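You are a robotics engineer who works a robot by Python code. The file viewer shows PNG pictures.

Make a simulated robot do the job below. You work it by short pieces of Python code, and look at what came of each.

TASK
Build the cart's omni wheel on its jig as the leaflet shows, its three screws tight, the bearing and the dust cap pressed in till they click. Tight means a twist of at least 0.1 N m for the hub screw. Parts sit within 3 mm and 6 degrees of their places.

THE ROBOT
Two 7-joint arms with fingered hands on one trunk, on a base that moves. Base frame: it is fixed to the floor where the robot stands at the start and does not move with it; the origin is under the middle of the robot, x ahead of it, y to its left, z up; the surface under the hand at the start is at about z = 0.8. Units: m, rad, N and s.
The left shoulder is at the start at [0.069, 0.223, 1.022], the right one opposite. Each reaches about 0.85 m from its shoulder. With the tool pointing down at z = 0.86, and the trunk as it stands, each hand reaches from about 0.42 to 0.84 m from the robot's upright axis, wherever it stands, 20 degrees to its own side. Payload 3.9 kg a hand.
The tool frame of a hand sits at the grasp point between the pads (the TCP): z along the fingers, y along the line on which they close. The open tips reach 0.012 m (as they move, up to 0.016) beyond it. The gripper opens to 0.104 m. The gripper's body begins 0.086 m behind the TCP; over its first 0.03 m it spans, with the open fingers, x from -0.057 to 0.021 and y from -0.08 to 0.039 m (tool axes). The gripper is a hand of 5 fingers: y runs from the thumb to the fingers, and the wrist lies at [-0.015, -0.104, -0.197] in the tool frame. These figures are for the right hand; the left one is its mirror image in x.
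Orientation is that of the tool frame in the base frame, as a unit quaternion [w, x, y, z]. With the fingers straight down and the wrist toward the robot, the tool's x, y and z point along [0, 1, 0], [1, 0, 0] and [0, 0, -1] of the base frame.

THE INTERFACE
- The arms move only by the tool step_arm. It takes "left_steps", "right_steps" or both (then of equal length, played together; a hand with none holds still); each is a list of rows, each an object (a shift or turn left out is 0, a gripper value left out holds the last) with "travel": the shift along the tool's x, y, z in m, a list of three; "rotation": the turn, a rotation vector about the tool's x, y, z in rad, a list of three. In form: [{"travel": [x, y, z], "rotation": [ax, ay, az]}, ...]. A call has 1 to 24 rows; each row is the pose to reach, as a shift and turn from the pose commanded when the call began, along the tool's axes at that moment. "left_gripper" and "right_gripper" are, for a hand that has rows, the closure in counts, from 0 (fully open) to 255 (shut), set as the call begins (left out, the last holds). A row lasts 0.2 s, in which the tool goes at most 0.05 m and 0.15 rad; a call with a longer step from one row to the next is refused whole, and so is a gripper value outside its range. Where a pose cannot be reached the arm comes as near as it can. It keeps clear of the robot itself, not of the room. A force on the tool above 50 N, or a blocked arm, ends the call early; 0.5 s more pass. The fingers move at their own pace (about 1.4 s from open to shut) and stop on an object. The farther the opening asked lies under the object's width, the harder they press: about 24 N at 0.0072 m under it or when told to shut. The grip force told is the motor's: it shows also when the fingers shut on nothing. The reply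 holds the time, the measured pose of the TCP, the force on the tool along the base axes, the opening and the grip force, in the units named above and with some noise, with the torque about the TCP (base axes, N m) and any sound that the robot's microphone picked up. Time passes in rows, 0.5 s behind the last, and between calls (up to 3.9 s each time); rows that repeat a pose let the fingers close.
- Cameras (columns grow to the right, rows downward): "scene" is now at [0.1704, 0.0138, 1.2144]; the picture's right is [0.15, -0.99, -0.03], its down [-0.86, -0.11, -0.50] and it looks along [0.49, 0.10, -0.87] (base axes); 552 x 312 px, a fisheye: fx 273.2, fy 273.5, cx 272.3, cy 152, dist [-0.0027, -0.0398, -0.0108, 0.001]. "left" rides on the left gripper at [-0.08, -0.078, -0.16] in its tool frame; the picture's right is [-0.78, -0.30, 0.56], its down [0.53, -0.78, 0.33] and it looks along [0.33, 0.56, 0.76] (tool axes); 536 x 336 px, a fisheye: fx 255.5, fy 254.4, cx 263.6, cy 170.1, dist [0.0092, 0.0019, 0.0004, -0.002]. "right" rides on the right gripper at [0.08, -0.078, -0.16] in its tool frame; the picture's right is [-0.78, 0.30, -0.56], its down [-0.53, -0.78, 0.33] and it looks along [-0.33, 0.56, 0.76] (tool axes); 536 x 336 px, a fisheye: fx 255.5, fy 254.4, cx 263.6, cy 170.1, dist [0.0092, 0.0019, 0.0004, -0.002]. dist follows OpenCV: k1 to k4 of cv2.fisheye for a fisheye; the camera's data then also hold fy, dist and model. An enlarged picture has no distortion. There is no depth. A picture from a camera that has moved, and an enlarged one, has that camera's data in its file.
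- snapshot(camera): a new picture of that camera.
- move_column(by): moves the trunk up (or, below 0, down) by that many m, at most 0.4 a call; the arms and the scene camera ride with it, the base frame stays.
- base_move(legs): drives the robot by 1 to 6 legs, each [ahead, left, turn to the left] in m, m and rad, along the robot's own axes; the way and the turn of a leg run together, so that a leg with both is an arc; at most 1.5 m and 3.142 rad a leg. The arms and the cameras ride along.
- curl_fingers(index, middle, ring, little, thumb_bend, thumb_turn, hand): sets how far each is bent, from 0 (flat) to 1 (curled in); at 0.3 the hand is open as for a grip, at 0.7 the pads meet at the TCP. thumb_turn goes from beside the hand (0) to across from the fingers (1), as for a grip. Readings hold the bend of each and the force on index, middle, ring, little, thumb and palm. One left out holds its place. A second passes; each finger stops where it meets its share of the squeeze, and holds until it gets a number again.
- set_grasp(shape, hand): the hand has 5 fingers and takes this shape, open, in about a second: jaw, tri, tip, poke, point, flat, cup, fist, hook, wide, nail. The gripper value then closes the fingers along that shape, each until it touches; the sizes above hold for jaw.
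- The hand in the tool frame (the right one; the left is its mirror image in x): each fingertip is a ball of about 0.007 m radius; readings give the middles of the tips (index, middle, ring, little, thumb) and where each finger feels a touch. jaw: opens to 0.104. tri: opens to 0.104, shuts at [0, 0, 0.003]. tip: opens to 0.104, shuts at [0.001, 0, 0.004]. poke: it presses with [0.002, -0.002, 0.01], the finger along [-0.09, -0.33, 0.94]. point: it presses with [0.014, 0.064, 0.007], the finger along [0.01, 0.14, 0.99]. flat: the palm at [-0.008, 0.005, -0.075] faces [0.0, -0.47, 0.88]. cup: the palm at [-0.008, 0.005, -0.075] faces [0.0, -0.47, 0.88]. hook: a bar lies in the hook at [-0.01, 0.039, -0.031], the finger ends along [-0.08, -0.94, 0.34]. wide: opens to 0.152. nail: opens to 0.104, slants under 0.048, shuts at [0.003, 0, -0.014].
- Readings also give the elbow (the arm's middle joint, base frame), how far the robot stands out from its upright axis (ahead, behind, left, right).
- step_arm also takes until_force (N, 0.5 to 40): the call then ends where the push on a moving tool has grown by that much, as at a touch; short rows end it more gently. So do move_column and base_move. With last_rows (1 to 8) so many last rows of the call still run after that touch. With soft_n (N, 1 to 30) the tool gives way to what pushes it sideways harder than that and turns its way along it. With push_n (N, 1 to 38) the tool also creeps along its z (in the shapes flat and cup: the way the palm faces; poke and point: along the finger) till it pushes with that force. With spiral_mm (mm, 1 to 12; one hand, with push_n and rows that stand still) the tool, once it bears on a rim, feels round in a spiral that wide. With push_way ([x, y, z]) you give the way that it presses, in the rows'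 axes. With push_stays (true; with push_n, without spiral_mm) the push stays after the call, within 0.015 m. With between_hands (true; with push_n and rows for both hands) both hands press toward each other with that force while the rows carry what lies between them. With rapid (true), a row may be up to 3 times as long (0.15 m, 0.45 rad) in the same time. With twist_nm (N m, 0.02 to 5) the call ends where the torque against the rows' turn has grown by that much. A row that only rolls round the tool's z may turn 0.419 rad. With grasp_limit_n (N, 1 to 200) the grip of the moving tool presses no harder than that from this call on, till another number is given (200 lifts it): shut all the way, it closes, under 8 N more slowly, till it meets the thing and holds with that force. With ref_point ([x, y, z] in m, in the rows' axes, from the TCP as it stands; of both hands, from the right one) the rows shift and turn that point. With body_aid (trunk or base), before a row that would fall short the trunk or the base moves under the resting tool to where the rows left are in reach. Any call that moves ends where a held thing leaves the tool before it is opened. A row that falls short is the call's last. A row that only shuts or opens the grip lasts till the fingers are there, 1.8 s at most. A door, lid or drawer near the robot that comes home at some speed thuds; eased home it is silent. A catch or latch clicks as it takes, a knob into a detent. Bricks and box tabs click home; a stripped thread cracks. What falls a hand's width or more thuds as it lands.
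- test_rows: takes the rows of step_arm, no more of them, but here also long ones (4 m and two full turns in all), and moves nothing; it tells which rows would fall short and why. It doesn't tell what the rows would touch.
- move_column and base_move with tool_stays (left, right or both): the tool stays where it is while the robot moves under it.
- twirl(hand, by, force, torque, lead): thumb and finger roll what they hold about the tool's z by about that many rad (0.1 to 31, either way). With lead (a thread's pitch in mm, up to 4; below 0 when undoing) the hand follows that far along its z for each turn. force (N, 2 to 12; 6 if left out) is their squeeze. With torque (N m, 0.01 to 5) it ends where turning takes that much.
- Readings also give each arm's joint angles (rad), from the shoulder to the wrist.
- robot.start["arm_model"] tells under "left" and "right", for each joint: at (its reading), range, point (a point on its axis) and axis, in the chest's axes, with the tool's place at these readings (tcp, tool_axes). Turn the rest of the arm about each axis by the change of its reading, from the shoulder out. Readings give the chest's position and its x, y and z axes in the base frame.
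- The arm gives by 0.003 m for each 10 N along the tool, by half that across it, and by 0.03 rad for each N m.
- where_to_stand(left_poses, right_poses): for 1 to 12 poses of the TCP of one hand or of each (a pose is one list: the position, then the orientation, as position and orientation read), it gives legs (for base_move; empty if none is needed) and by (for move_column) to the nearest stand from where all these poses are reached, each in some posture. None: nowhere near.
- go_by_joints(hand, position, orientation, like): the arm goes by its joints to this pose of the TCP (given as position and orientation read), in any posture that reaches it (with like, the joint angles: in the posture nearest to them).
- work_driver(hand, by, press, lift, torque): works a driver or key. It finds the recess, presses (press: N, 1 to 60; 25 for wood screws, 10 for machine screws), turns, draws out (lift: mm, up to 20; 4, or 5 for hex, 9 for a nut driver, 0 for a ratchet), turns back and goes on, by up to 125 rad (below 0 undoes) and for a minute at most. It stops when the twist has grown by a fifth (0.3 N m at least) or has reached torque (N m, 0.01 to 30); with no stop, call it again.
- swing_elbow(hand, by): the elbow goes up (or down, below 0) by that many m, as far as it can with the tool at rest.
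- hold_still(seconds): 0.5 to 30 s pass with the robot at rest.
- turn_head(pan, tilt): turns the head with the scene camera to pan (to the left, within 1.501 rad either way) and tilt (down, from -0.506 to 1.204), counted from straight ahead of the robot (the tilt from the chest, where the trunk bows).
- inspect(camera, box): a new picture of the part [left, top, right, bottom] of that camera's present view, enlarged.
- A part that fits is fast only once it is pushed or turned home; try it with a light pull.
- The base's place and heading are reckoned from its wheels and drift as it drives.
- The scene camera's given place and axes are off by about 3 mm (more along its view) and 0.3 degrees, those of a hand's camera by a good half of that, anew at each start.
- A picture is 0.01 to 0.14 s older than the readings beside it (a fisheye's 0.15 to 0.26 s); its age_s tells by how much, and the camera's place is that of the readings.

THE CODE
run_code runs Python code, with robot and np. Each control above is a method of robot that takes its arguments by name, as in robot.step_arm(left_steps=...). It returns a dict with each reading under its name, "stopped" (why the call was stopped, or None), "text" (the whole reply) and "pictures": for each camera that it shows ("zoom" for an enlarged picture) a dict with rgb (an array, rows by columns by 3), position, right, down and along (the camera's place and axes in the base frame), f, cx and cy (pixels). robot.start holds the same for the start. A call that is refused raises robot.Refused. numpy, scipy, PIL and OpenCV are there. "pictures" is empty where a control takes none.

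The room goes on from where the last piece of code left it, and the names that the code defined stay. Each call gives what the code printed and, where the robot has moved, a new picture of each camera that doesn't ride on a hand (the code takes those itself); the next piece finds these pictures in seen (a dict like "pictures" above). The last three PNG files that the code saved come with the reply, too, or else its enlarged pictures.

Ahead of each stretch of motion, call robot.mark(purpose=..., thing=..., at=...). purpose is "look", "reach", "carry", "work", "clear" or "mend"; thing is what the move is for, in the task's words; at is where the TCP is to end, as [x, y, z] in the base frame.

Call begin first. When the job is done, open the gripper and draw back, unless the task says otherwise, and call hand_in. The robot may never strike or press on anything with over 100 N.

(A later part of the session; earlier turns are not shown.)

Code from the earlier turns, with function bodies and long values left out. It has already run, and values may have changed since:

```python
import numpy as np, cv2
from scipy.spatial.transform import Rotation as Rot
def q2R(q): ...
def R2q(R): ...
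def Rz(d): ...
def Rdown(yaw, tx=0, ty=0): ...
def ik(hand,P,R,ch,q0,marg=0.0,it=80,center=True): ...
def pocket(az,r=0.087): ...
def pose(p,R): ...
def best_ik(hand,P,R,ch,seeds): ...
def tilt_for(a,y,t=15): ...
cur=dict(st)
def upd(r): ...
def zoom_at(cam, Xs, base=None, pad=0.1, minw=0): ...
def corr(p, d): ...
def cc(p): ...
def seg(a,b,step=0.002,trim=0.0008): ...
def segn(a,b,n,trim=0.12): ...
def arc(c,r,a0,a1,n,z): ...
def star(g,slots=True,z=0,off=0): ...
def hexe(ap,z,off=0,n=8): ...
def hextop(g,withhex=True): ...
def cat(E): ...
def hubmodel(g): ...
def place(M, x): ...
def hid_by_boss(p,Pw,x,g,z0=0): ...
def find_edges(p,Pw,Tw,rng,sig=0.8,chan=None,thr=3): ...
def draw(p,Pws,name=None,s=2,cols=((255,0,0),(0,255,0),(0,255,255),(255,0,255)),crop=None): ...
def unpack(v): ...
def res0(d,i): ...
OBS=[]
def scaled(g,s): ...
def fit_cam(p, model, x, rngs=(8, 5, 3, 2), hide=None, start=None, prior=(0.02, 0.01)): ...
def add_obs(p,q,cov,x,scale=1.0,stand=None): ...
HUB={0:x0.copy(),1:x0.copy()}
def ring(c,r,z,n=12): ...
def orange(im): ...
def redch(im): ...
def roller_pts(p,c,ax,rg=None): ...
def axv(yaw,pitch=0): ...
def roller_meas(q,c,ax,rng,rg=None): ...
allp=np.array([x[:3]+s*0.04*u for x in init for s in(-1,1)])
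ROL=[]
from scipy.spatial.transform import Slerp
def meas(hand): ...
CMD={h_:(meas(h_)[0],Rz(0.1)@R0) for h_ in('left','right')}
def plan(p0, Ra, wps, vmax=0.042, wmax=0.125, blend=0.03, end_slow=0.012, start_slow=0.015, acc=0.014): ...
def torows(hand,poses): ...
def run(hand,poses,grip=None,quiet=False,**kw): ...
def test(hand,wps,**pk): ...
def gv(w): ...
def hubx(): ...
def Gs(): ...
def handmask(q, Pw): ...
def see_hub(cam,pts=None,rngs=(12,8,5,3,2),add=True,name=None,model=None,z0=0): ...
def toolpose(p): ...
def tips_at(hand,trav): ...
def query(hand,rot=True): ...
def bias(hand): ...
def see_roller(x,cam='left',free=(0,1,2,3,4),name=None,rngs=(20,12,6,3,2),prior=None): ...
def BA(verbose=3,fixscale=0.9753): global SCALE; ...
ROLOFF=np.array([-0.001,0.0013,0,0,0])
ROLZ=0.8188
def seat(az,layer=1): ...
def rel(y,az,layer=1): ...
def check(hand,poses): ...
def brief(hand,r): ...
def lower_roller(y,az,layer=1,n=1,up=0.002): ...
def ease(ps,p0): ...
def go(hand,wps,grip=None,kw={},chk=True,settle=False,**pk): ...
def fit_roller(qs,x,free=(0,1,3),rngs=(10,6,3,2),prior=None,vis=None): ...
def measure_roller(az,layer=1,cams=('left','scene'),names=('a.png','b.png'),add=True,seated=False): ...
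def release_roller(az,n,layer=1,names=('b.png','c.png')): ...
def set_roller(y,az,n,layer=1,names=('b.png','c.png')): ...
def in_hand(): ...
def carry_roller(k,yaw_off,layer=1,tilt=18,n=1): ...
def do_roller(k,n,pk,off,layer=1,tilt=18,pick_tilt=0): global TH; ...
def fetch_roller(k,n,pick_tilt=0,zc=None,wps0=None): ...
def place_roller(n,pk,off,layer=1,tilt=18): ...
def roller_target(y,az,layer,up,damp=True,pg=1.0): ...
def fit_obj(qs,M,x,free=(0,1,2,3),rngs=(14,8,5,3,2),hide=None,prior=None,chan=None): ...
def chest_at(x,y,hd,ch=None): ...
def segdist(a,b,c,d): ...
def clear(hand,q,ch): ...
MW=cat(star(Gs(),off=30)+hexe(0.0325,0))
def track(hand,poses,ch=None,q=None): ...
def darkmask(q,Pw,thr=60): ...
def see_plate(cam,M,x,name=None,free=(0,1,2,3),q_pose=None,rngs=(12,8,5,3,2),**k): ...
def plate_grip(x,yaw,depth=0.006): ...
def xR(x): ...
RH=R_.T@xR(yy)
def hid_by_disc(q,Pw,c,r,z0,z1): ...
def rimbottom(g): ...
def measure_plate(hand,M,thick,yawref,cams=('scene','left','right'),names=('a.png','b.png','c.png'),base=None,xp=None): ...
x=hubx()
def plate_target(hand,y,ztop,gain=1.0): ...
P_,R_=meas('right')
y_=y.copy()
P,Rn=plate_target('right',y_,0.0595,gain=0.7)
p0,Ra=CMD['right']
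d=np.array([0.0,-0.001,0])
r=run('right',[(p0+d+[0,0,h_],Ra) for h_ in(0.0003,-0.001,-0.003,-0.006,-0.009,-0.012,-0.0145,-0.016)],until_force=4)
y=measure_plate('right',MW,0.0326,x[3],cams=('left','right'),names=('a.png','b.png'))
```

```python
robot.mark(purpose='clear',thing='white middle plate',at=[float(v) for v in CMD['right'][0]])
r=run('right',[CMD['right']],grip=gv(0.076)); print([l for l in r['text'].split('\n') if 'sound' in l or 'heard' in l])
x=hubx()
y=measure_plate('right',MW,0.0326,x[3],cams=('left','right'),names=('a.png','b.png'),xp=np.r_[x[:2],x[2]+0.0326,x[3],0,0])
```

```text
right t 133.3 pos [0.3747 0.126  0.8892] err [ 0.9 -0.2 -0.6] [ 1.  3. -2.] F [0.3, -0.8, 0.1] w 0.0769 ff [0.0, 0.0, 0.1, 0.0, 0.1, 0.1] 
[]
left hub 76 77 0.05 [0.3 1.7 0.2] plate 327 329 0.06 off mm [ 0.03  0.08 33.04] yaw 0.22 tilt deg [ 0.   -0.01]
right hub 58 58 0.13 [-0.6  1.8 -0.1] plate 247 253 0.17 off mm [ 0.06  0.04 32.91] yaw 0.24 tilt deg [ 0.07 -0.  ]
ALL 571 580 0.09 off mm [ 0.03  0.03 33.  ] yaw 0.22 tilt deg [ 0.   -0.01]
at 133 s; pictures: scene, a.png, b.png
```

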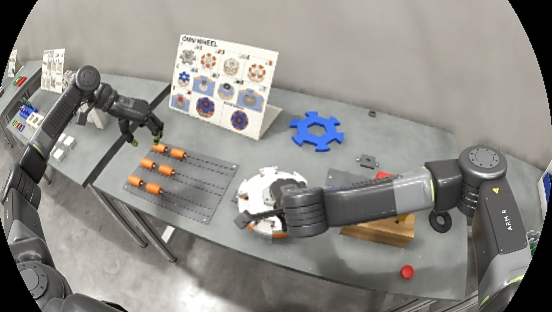

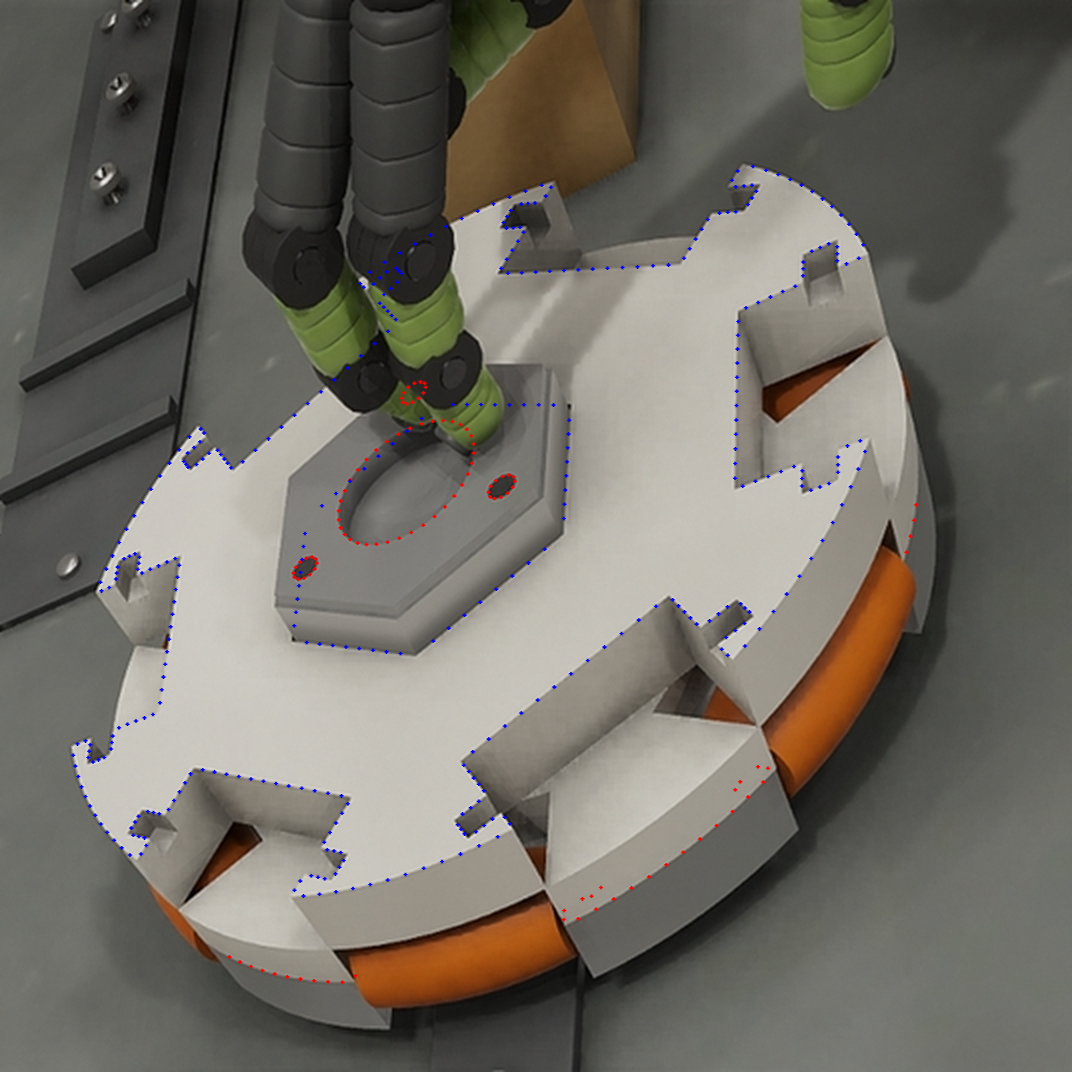

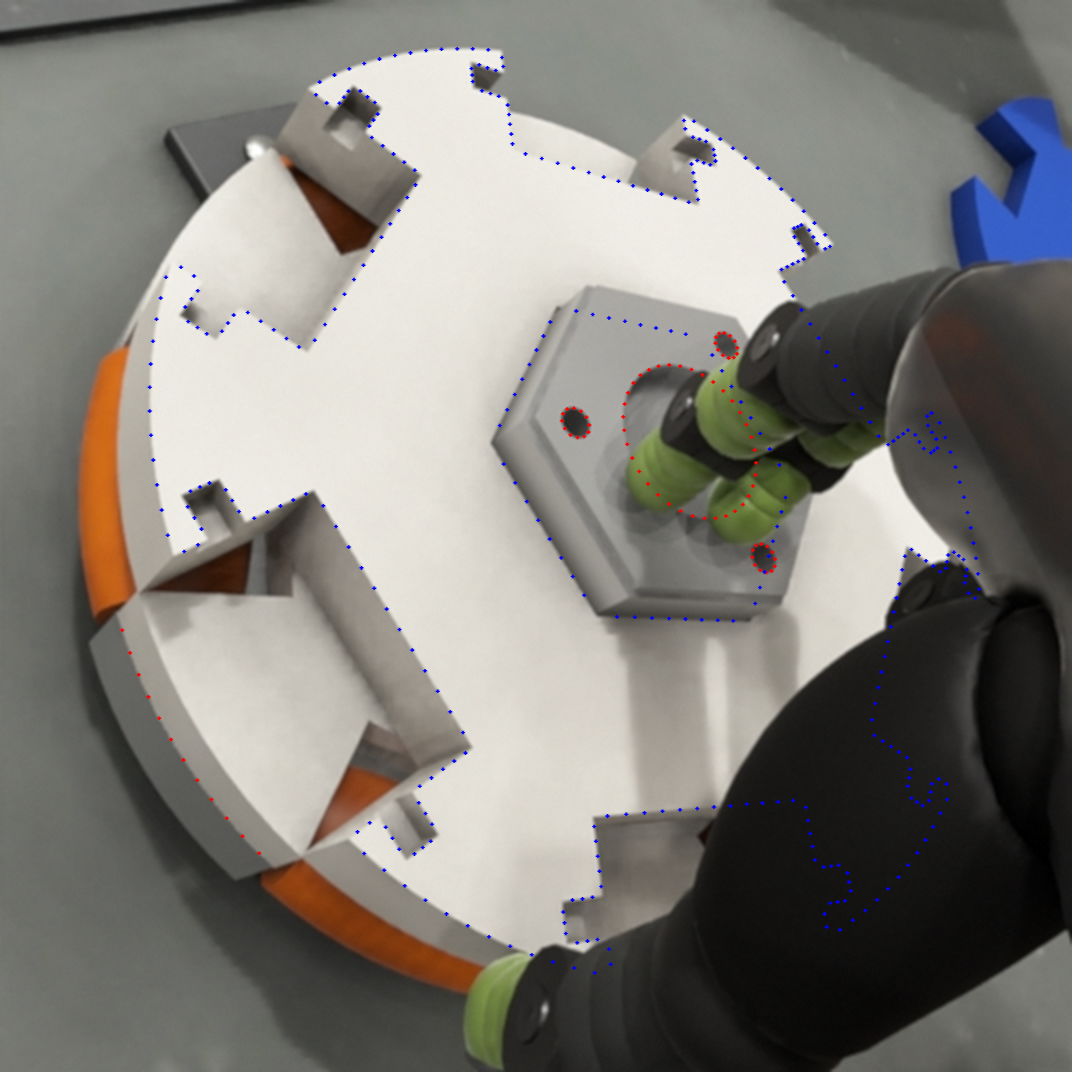

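```python
DZ2=0.033; WYAW=0.22
def layer2model(): return cat(star(Gs(),z=DZ2,off=30+WYAW)+hextop(Gs(),False))
def xform_stand(P,a,b):
    # a point given in stand a's frame, in stand b's
    d=np.array(P[:3],float)-np.r_[HUB[a][:2],0]; return Rz(HUB[b][3]-HUB[a][3])@d+np.r_[HUB[b][:2],0]
ts=zoom_at('scene',allp[12:]); tl=zoom_at('left',allp[12:])
ROL3={}
for k in range(6,12):
    x_=ROL[k]+ROLOFF; x_[:3]=xform_stand(x_,1,3); x_[2]=ROLZ; x_[3]=79.35
    y_,a,b,m=fit_roller([cc(ts)],x_,free=(0,1),rngs=(10,6,3,2)); print(k,y_,np.round((y_-x_)[:2]*1000,1),a,b,m); ROL3[k]=y_
for k in ROL3: ROL[k]=ROL3[k]
ROLOFF=np.zeros(5); TY=-10.6
def run2(pl,pr,gl=None,gr=None,**kw):
    n=max(len(pl),len(pr)); pl=pl+[pl[-1]]*(n-len(pl)); pr=pr+[pr[-1]]*(n-len(pr)); assert n<=24,n
    a=dict(left_steps=torows('left',pl),right_steps=torows('right',pr))
    t=robot.test_rows(**a)
    if 'every row is in reach' not in t['text']: raise RuntimeError(t['text'])
    if gl is not None: a['left_gripper']=int(gl)
    if gr is not None: a['right_gripper']=int(gr)
    r=upd(robot.step_arm(**a,**kw)); CMD['left']=pl[-1]; CMD['right']=pr[-1]; brief('left',r); brief('right',r)
    if r['stopped']: CMD['left']=query('left'); CMD['right']=query('right')
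    return r
def grip_roller():
    bz=bias('left')[2]
    r=run('left',[(CMD['left'][0]-[0,0,bz if bz>0.001 else 0],CMD['left'][1])],grip=255,grasp_limit_n=10)
    if cur['left_finger forces'][4]<4: r=upd(robot.hold_still(seconds=0.5)); brief('left',r)
    ff=cur['left_finger forces']; assert 0.02<cur['left_grip_width']<0.03 and min(ff[0],ff[1],ff[4])>1,(ff,cur['left_grip_width'])
p0,Ra=CMD['right']
pr=plan(p0,Ra,[(p0+[0,0,0.05],Rdown(19.5),0.025),([0.45,0.08,1.08],Rdown(17),0.06),([0.55,-0.08,1.15],Rdown(14))],start_slow=0.012)
o=track('right',pr); print(np.round([a[3] for a in o],2),max(a[1] for a in o))
x_=ROL[6]; Rp=Rdown(TY); P=np.array([x_[0],x_[1],ROLZ])-Rp@np.array([0,-0.001,0.0062])
pl=plan(*CMD['left'],[(P+[0,0,0.05],Rp,0.022),(P,Rp)],start_slow=0.015,end_slow=0.005,acc=0.01)
robot.mark(purpose='reach',thing='roller 7',at=[float(v) for v in P])
r=run2(pl,pr,gl=gv(0.048))
grip_roller(); TH=in_hand()
```

```text
6 [ 0.4252  0.5154  0.8188 79.35    0.    ] [-1.4  1.2] 82 84 0.22
7 [ 0.499   0.5018  0.8188 79.35    0.    ] [-1.3  1.3] 81 83 0.22
8 [ 0.5728  0.4882  0.8188 79.35    0.    ] [-1.3  1.3] 77 85 0.25
9 [ 0.4397  0.5941  0.8188 79.35    0.    ] [-1.6  1.3] 80 85 0.23
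10 [ 0.5135  0.5805  0.8188 79.35    0.    ] [-1.6  1.4] 81 86 0.24
11 [ 0.5874  0.5668  0.8188 79.35    0.    ] [-1.5  1.4] 70 77 0.25
[0.09 0.1  0.11 0.11 0.11 0.11 0.11 0.12 0.12 0.13 0.14 0.16 0.16] 2.7222668480868495e-16
left t 136.5 pos [0.4273 0.5152 0.8245] err [ 1.1 -0.  -0.5] [ 3. -0. -5.] F [-0.2, -0.4, 0.3] w 0.0467 ff [0.1, 0.0, 0.0, 0.0, 0.1, 0.0] 
right t 136.5 pos [ 0.5511 -0.0781  1.1493] err [ 1.1  1.9 -0.7] [ 3. -2.  4.] F [0.0, -0.2, -0.4] w 0.0763 ff [0.0, 0.1, 0.1, 0.1, 0.0, 0.1] 
left t 138.4 pos [0.427  0.5154 0.8246] err [ 0.8  0.2 -0.4] [ 1. -2. -5.] F [0.5, -0.7, 0.0] w 0.0223 ff [4.3, 6.1, 0.1, 0.0, 10.1, 0.1] 
in hand [ 1.2 -0.9  6.1] [91.   0.2] (47, 50, 0.06)
at 138 s; pictures: scene, 522_zoom.png, 524_zoom.png, 529_zoom.png
```

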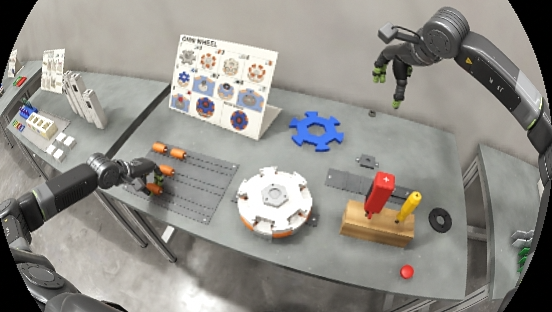

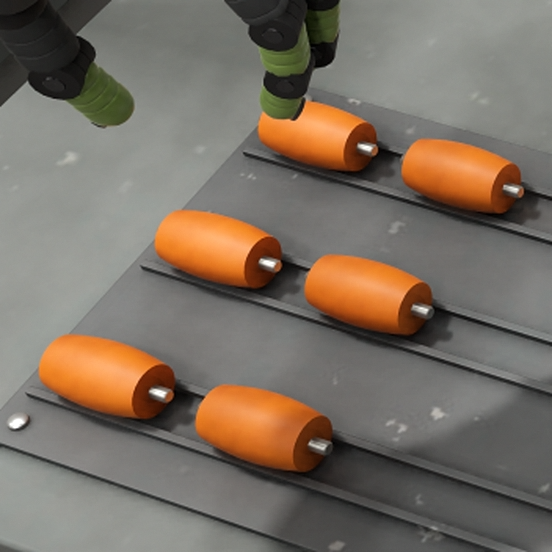

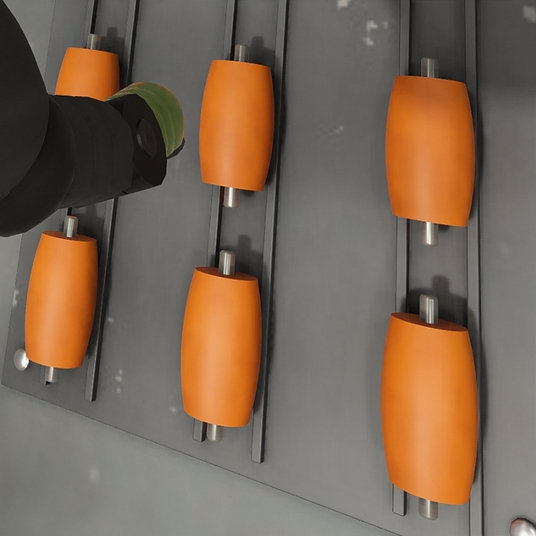

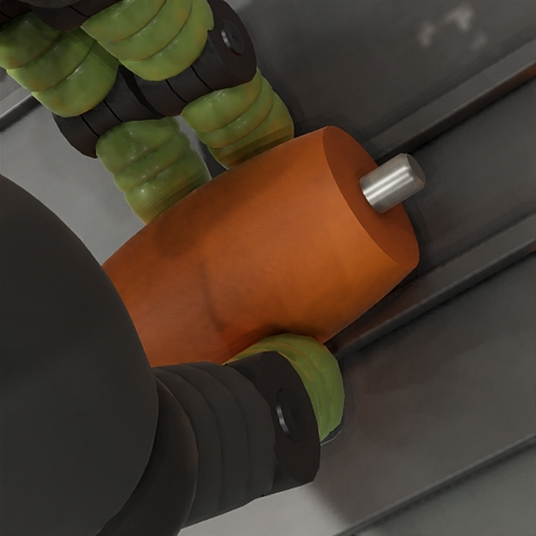

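```python
OBS[:]=[o for o in OBS if o['stand']!=3]
for cam in('scene','right'): see_hub(cam,model=layer2model(),z0=DZ2)
BA(verbose=0)
def do_roller(k,n,pk,off,layer=2,tilt=18,pick_tilt=0):
    global TH
    x=ROL[k]; Rp=Rdown(TY,pick_tilt); c=np.array([x[0],x[1],ROLZ]); P=c-Rp@np.array([0,-0.001,0.0062])
    p0,Ra=CMD['left']; top=hubx()[2]+0.046; p1=p0-0.03*Ra[:,2]; d=P[:2]-p1[:2]; zc=max(p1[2]+0.012,top+0.035)
    sl=Slerp([0,1],Rot.from_matrix([Ra,Rp]))
    wps=[(p1,Ra,0.012),([*(p1[:2]+0.08*d),zc],sl(0.08).as_matrix(),0.025),([*(p1[:2]+0.6*d),zc],sl(0.7).as_matrix(),0.04),(P-0.05*Rp[:,2],Rp,0.022),(P,Rp)]
    robot.mark(purpose='reach',thing='roller %d'%n,at=[float(v) for v in P])
    r=go('left',wps,grip=gv(0.048),start_slow=0.01,end_slow=0.005,acc=0.012); assert not r['stopped']
    grip_roller(); TH=in_hand()
    return place_roller(n,pk+WYAW,off,layer,tilt)
def place_roller(n,pk,off,layer=1,tilt=18):
    az,Rt,c=carry_roller(pk,off,layer,tilt=tilt,n=n)
    y,out=measure_roller(az,layer,names=('a.png',))
    e=rel(y,az,layer); assert out['good'] and abs(e[0])<6 and abs(e[1])<6 and 18<e[2]<31,e
    if abs(e[1])>1.0 or abs(e[0])>2.0:
        end,Rn=roller_target(y,az,layer,0.0180); go('left',[(end,Rn)],settle=True,chk=False)
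        y,out=measure_roller(az,layer,names=('a.png',),add=False); assert out['good']
    ok,y=set_roller(y,az,n,layer,names=('b.png','c.png')); print(cur['left_joint angles'])
    return ok,y,az
ok,y,az=place_roller(7,-90+WYAW,0,2)
```

```text
scene hub fit 392 392 0.08 shift mm [-0.49  1.1   0.64] rot mrad [-0.2  0.5 -0.6]
right hub fit 338 339 0.15 shift mm [ 0.44  1.88 -0.28] rot mrad [-1.4 -1.6 -0.2]
hub [ 0.4339  0.1483  0.8339 19.4773] sd [0.9 0.9 0.7]
left t 143.0 pos [0.4611 0.0664 0.8902] err [-1.2  1.  -1.3] [-1.  2.  1.] F [0.2, 0.2, -0.7] w 0.0222 ff [4.7, 5.4, 0.1, 0.0, 10.1, 0.0] 
left hub fit 190 198 0.08 shift mm [-0.97  1.91 -0.08] rot mrad [-1.   1.   0.3]
scene hub fit 366 371 0.09 shift mm [-0.23 -0.23  0.2 ] rot mrad [ 0.2  0.2 -0.1]
hand radial,tang,up mm [ 1.2  -1.51 21.76] yaw err 3.45 pitch 0.38 (51, 53, 0.1)
all radial,tang,up mm [ 1.02 -1.76 22.65] yaw err 3.63 pitch 0.47 (99, 112, 0.26)
left t 143.9 pos [0.4629 0.068  0.8871] err [-0.2  1.6  0.3] [4. 0. 3.] F [-0.2, -0.3, -1.6] w 0.0222 ff [4.5, 5.7, 0.1, 0.1, 10.1, 0.1] 
left hub fit 192 193 0.09 shift mm [ 0.88  0.29 -0.92] rot mrad [ 0.   1.  -4.5]
scene hub fit 367 370 0.09 shift mm [ 0.36  0.09 -0.54] rot mrad [ 0.2 -0.1  0. ]
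hand radial,tang,up mm [-1.4  -0.24 18.52] yaw err 0.28 pitch 0.35 (50, 52, 0.12)
all radial,tang,up mm [-1.53 -0.4  19.17] yaw err 0.41 pitch 0.43 (97, 109, 0.23)
left t 145.7 pos [0.4631 0.0657 0.8698] err [0. 0. 0.] [-1. -0.  1.] F [-1.2, 0.0, 0.9] w 0.0222 ff [4.3, 5.5, 0.0, 0.1, 11.2, 0.0] STOP:stopped in row 5 (left hand): the force on the tool changed by as much as was asked; the commanded pose now lies on the row's line, as far along as th
left hub fit 189 195 0.09 shift mm [ 0.85 -1.49  0.96] rot mrad [-2.  -1.4  0.1]
scene hub fit 357 359 0.09 shift mm [ 0.61  0.15 -0.63] rot mrad [0.3 0.1 0.2]
hand radial,tang,up mm [0.1  0.09 1.55] yaw err 0.4 pitch 5.68 (28, 29, 0.17)
all radial,tang,up mm [-0.11  0.35  2.81] yaw err -0.38 pitch -0.19 (63, 77, 0.21)
NOT DOWN
[1.058, 0.176, -1.251, 1.199, 1.154, -1.265, -0.368]
at 146 s; pictures: scene, a.png, b.png, c.png
```

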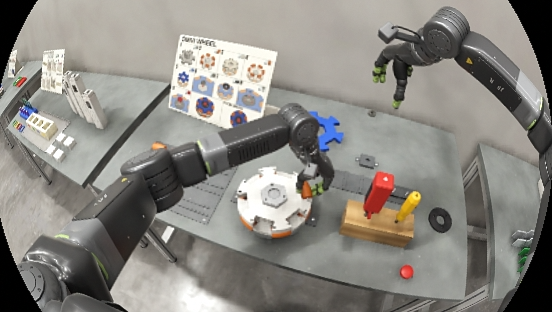

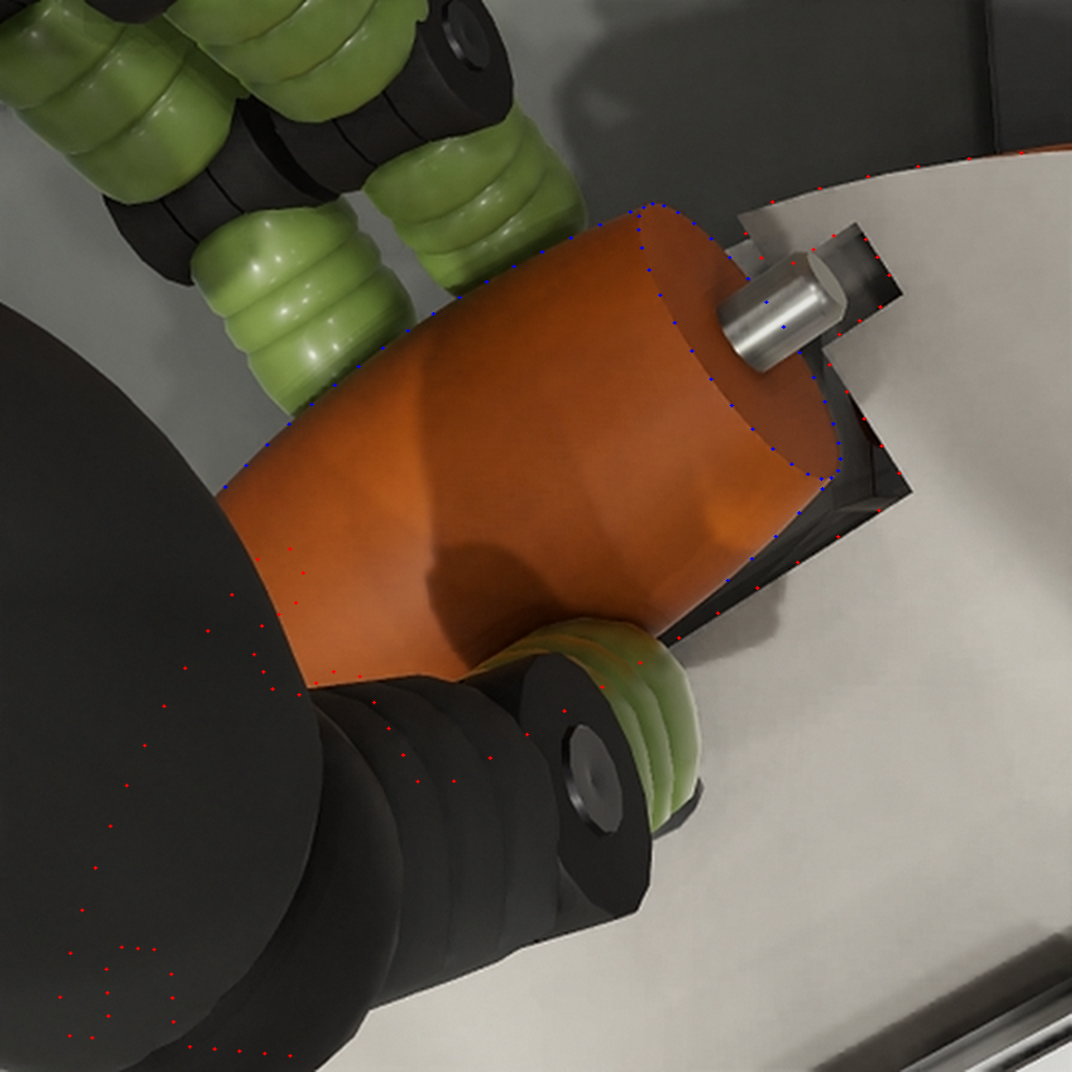

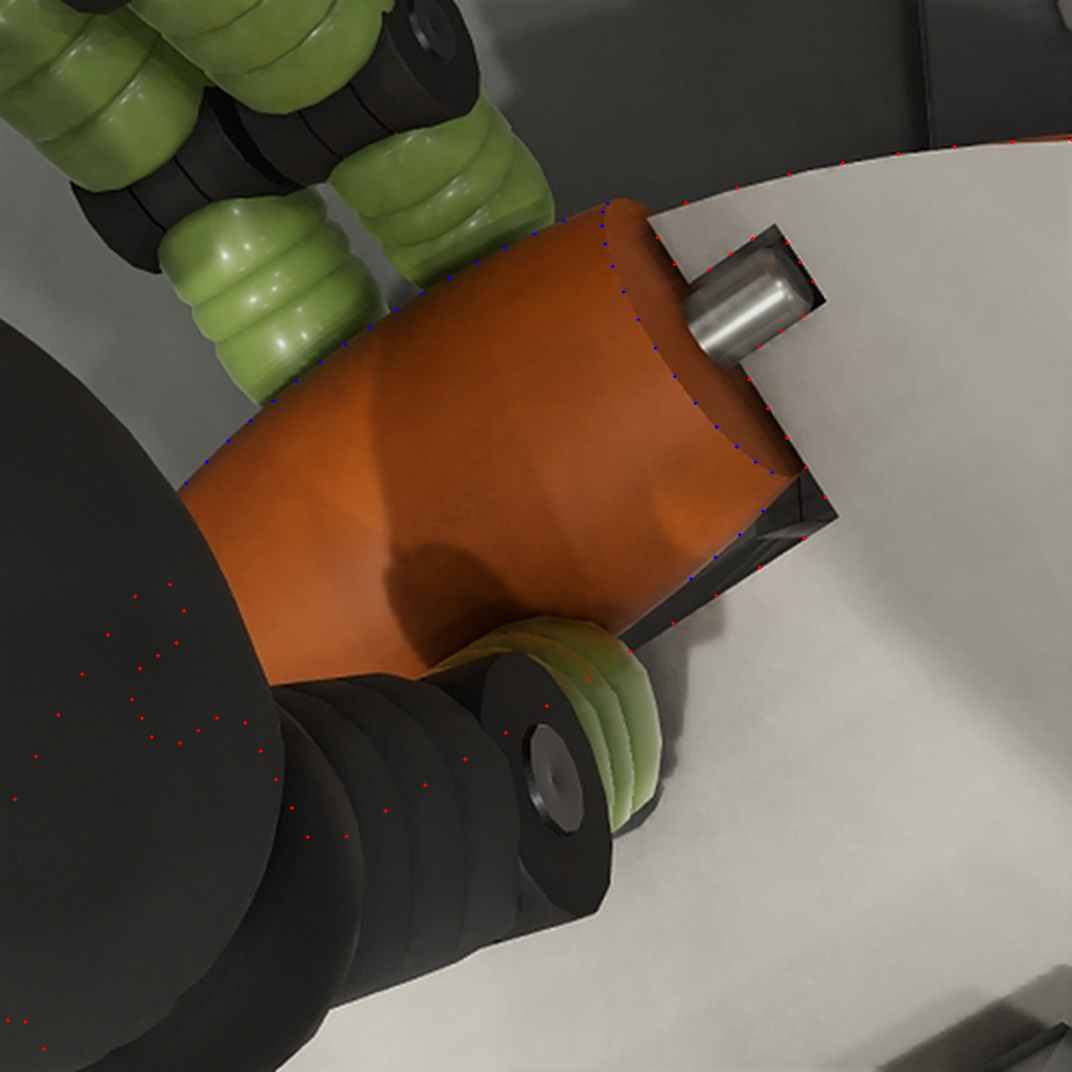

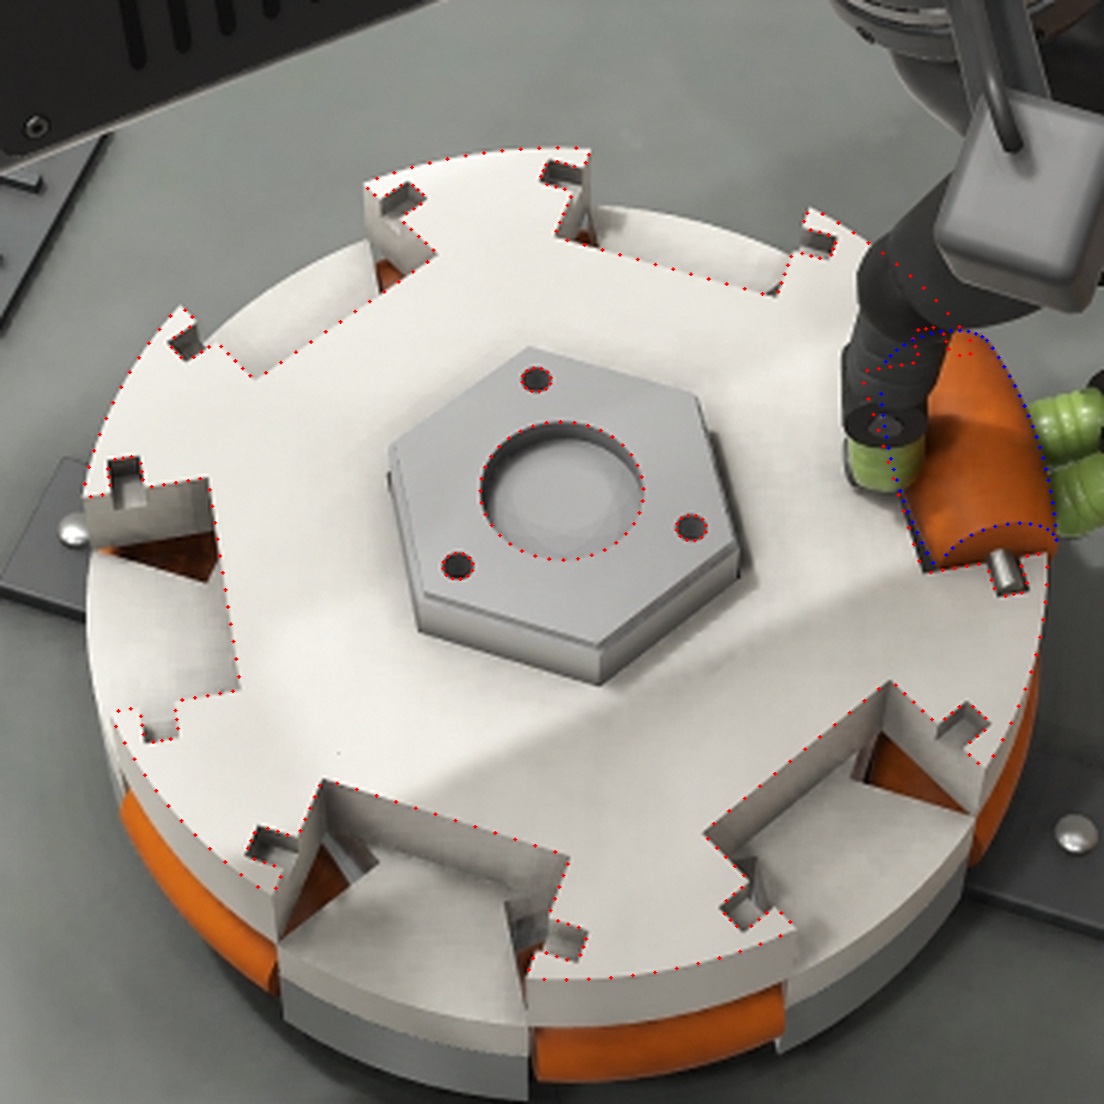

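```python
def set_roller(y,az,n,layer=1,names=('b.png','c.png')):
    r=lower_roller(y,az,layer,n,up=0.002)
    if r['stopped']: CMD['left']=query('left')
    y,out=measure_roller(az,layer,names=names,add=False); e=rel(y,az,layer)
    if 0.5<e[2]<5.2 and abs(e[0])<1.4 and abs(e[1])<1.4 and abs((y[3]-az)%180-90)<2.5: return release_roller(az,n,layer,names)
    print('NOT DOWN'); return False,y
ok,y=release_roller(az,7,2,names=()); assert ok
ok,y,az=do_roller(7,8,-150,0)
```

```text
left hub fit 182 184 0.09 shift mm [ 0.84 -1.57  0.98] rot mrad [-2.1 -1.5  0.2]
scene hub fit 351 354 0.09 shift mm [ 0.48  0.09 -0.61] rot mrad [0.4 0.  0.1]
hand radial,tang,up mm [-0.44  0.2  -0.21] yaw err 0.18 pitch 0.24 (33, 33, 0.05)
all radial,tang,up mm [-0.54  0.16  0.26] yaw err 0.33 pitch 0.49 (68, 80, 0.1)
SEATED
left t 151.9 pos [0.4996 0.5025 0.8263] err [-0.4  0.9  1.3] [2. 1. 2.] F [-1.0, 0.7, 0.8] w 0.0467 ff [0.1, 0.0, 0.0, 0.0, 0.0, 0.0] 
left t 152.6 pos [0.5004 0.5002 0.8247] err [ 0.4 -1.4  1. ] [2. 1. 1.] F [-0.8, 0.6, -0.7] w 0.0295 ff [0.0, 0.0, 0.1, 0.0, 0.0, 0.0] 
left t 153.2 pos [0.5006 0.5016 0.8242] err [0.6 0.  0.5] [3. 3. 1.] F [0.3, -0.3, -0.6] w 0.0241 ff [3.6, 2.3, 0.0, 0.0, 5.8, 0.0] 
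in hand [ 0.8 -1.   6.8] [89.8 -0.5] (50, 52, 0.08)
left t 158.9 pos [0.3759 0.0812 0.8908] err [-0.5 -0.5 -1.3] [-1. -4. -0.] F [-0.9, -0.5, -0.8] w 0.0227 ff [5.8, 4.3, 0.1, 0.1, 9.9, 0.0] 
left hub fit 175 188 0.11 shift mm [-0.03  2.15 -0.22] rot mrad [-0.7 -2.   1.1]
scene hub fit 268 281 0.1 shift mm [ 0.65  0.15 -0.83] rot mrad [ 1.  -0.5  0.3]
hand radial,tang,up mm [ 3.54  1.31 23.  ] yaw err -0.64 pitch 0.86 (44, 44, 0.08)
all radial,tang,up mm [ 3.47  1.19 23.34] yaw err -0.63 pitch 0.89 (82, 88, 0.14)
left t 160.0 pos [0.3767 0.0848 0.8868] err [-0.9  0.4  0.1] [-2. -1. -2.] F [-0.4, -0.7, -0.1] w 0.0227 ff [5.9, 4.3, 0.0, 0.1, 9.9, 0.1] 
left hub fit 172 184 0.11 shift mm [-0.41  1.67 -0.44] rot mrad [-1.3 -1.4 -1.1]
scene hub fit 261 280 0.11 shift mm [ 0.55  0.05 -0.76] rot mrad [1.1 0.  0.1]
hand radial,tang,up mm [-0.15 -0.25 17.56] yaw err -0.08 pitch -0.04 (47, 48, 0.1)
all radial,tang,up mm [-0.27 -0.43 18.22] yaw err -0.08 pitch 0.03 (86, 94, 0.17)
left t 161.8 pos [0.3783 0.0838 0.8709] err [0. 0. 0.] [-1. -4. -6.] F [-0.7, -0.7, -0.3] w 0.0228 ff [6.6, 3.8, 0.0, 0.0, 10.9, 0.0] STOP:stopped in row 5 (left hand): the force on the tool changed by as much as was asked; the commanded pose now lies on the row's line, as far along as th
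left hub fit 172 180 0.12 shift mm [-0.4   0.06  0.23] rot mrad [-2.8  0.3  1.3]
scene hub fit 251 275 0.11 shift mm [ 0.53  0.11 -0.73] rot mrad [0.7 0.3 0.3]
hand radial,tang,up mm [-0.38  0.26  2.28] yaw err -0.01 pitch -0.09 (26, 26, 0.11)
all radial,tang,up mm [-0.4   0.13  2.4 ] yaw err -0.12 pitch -0.5 (57, 62, 0.11)
left hub fit 174 180 0.12 shift mm [-0.48  0.03  0.25] rot mrad [-2.7  0.1  1.3]
scene hub fit 255 282 0.11 shift mm [ 0.72  0.21 -0.99] rot mrad [ 1.8 -0.3  0.6]
hand radial,tang,up mm [-0.46  0.13 -0.02] yaw err 0.1 pitch 0.77 (30, 30, 0.07)
all radial,tang,up mm [-0.45  0.07 -0.08] yaw err 0.02 pitch 0.52 (68, 71, 0.13)
SEATED
[1.038, 0.258, -1.337, 1.452, 1.356, -1.456, -1.145]
at 164 s; pictures: scene, a.png, b.png, c.png
```

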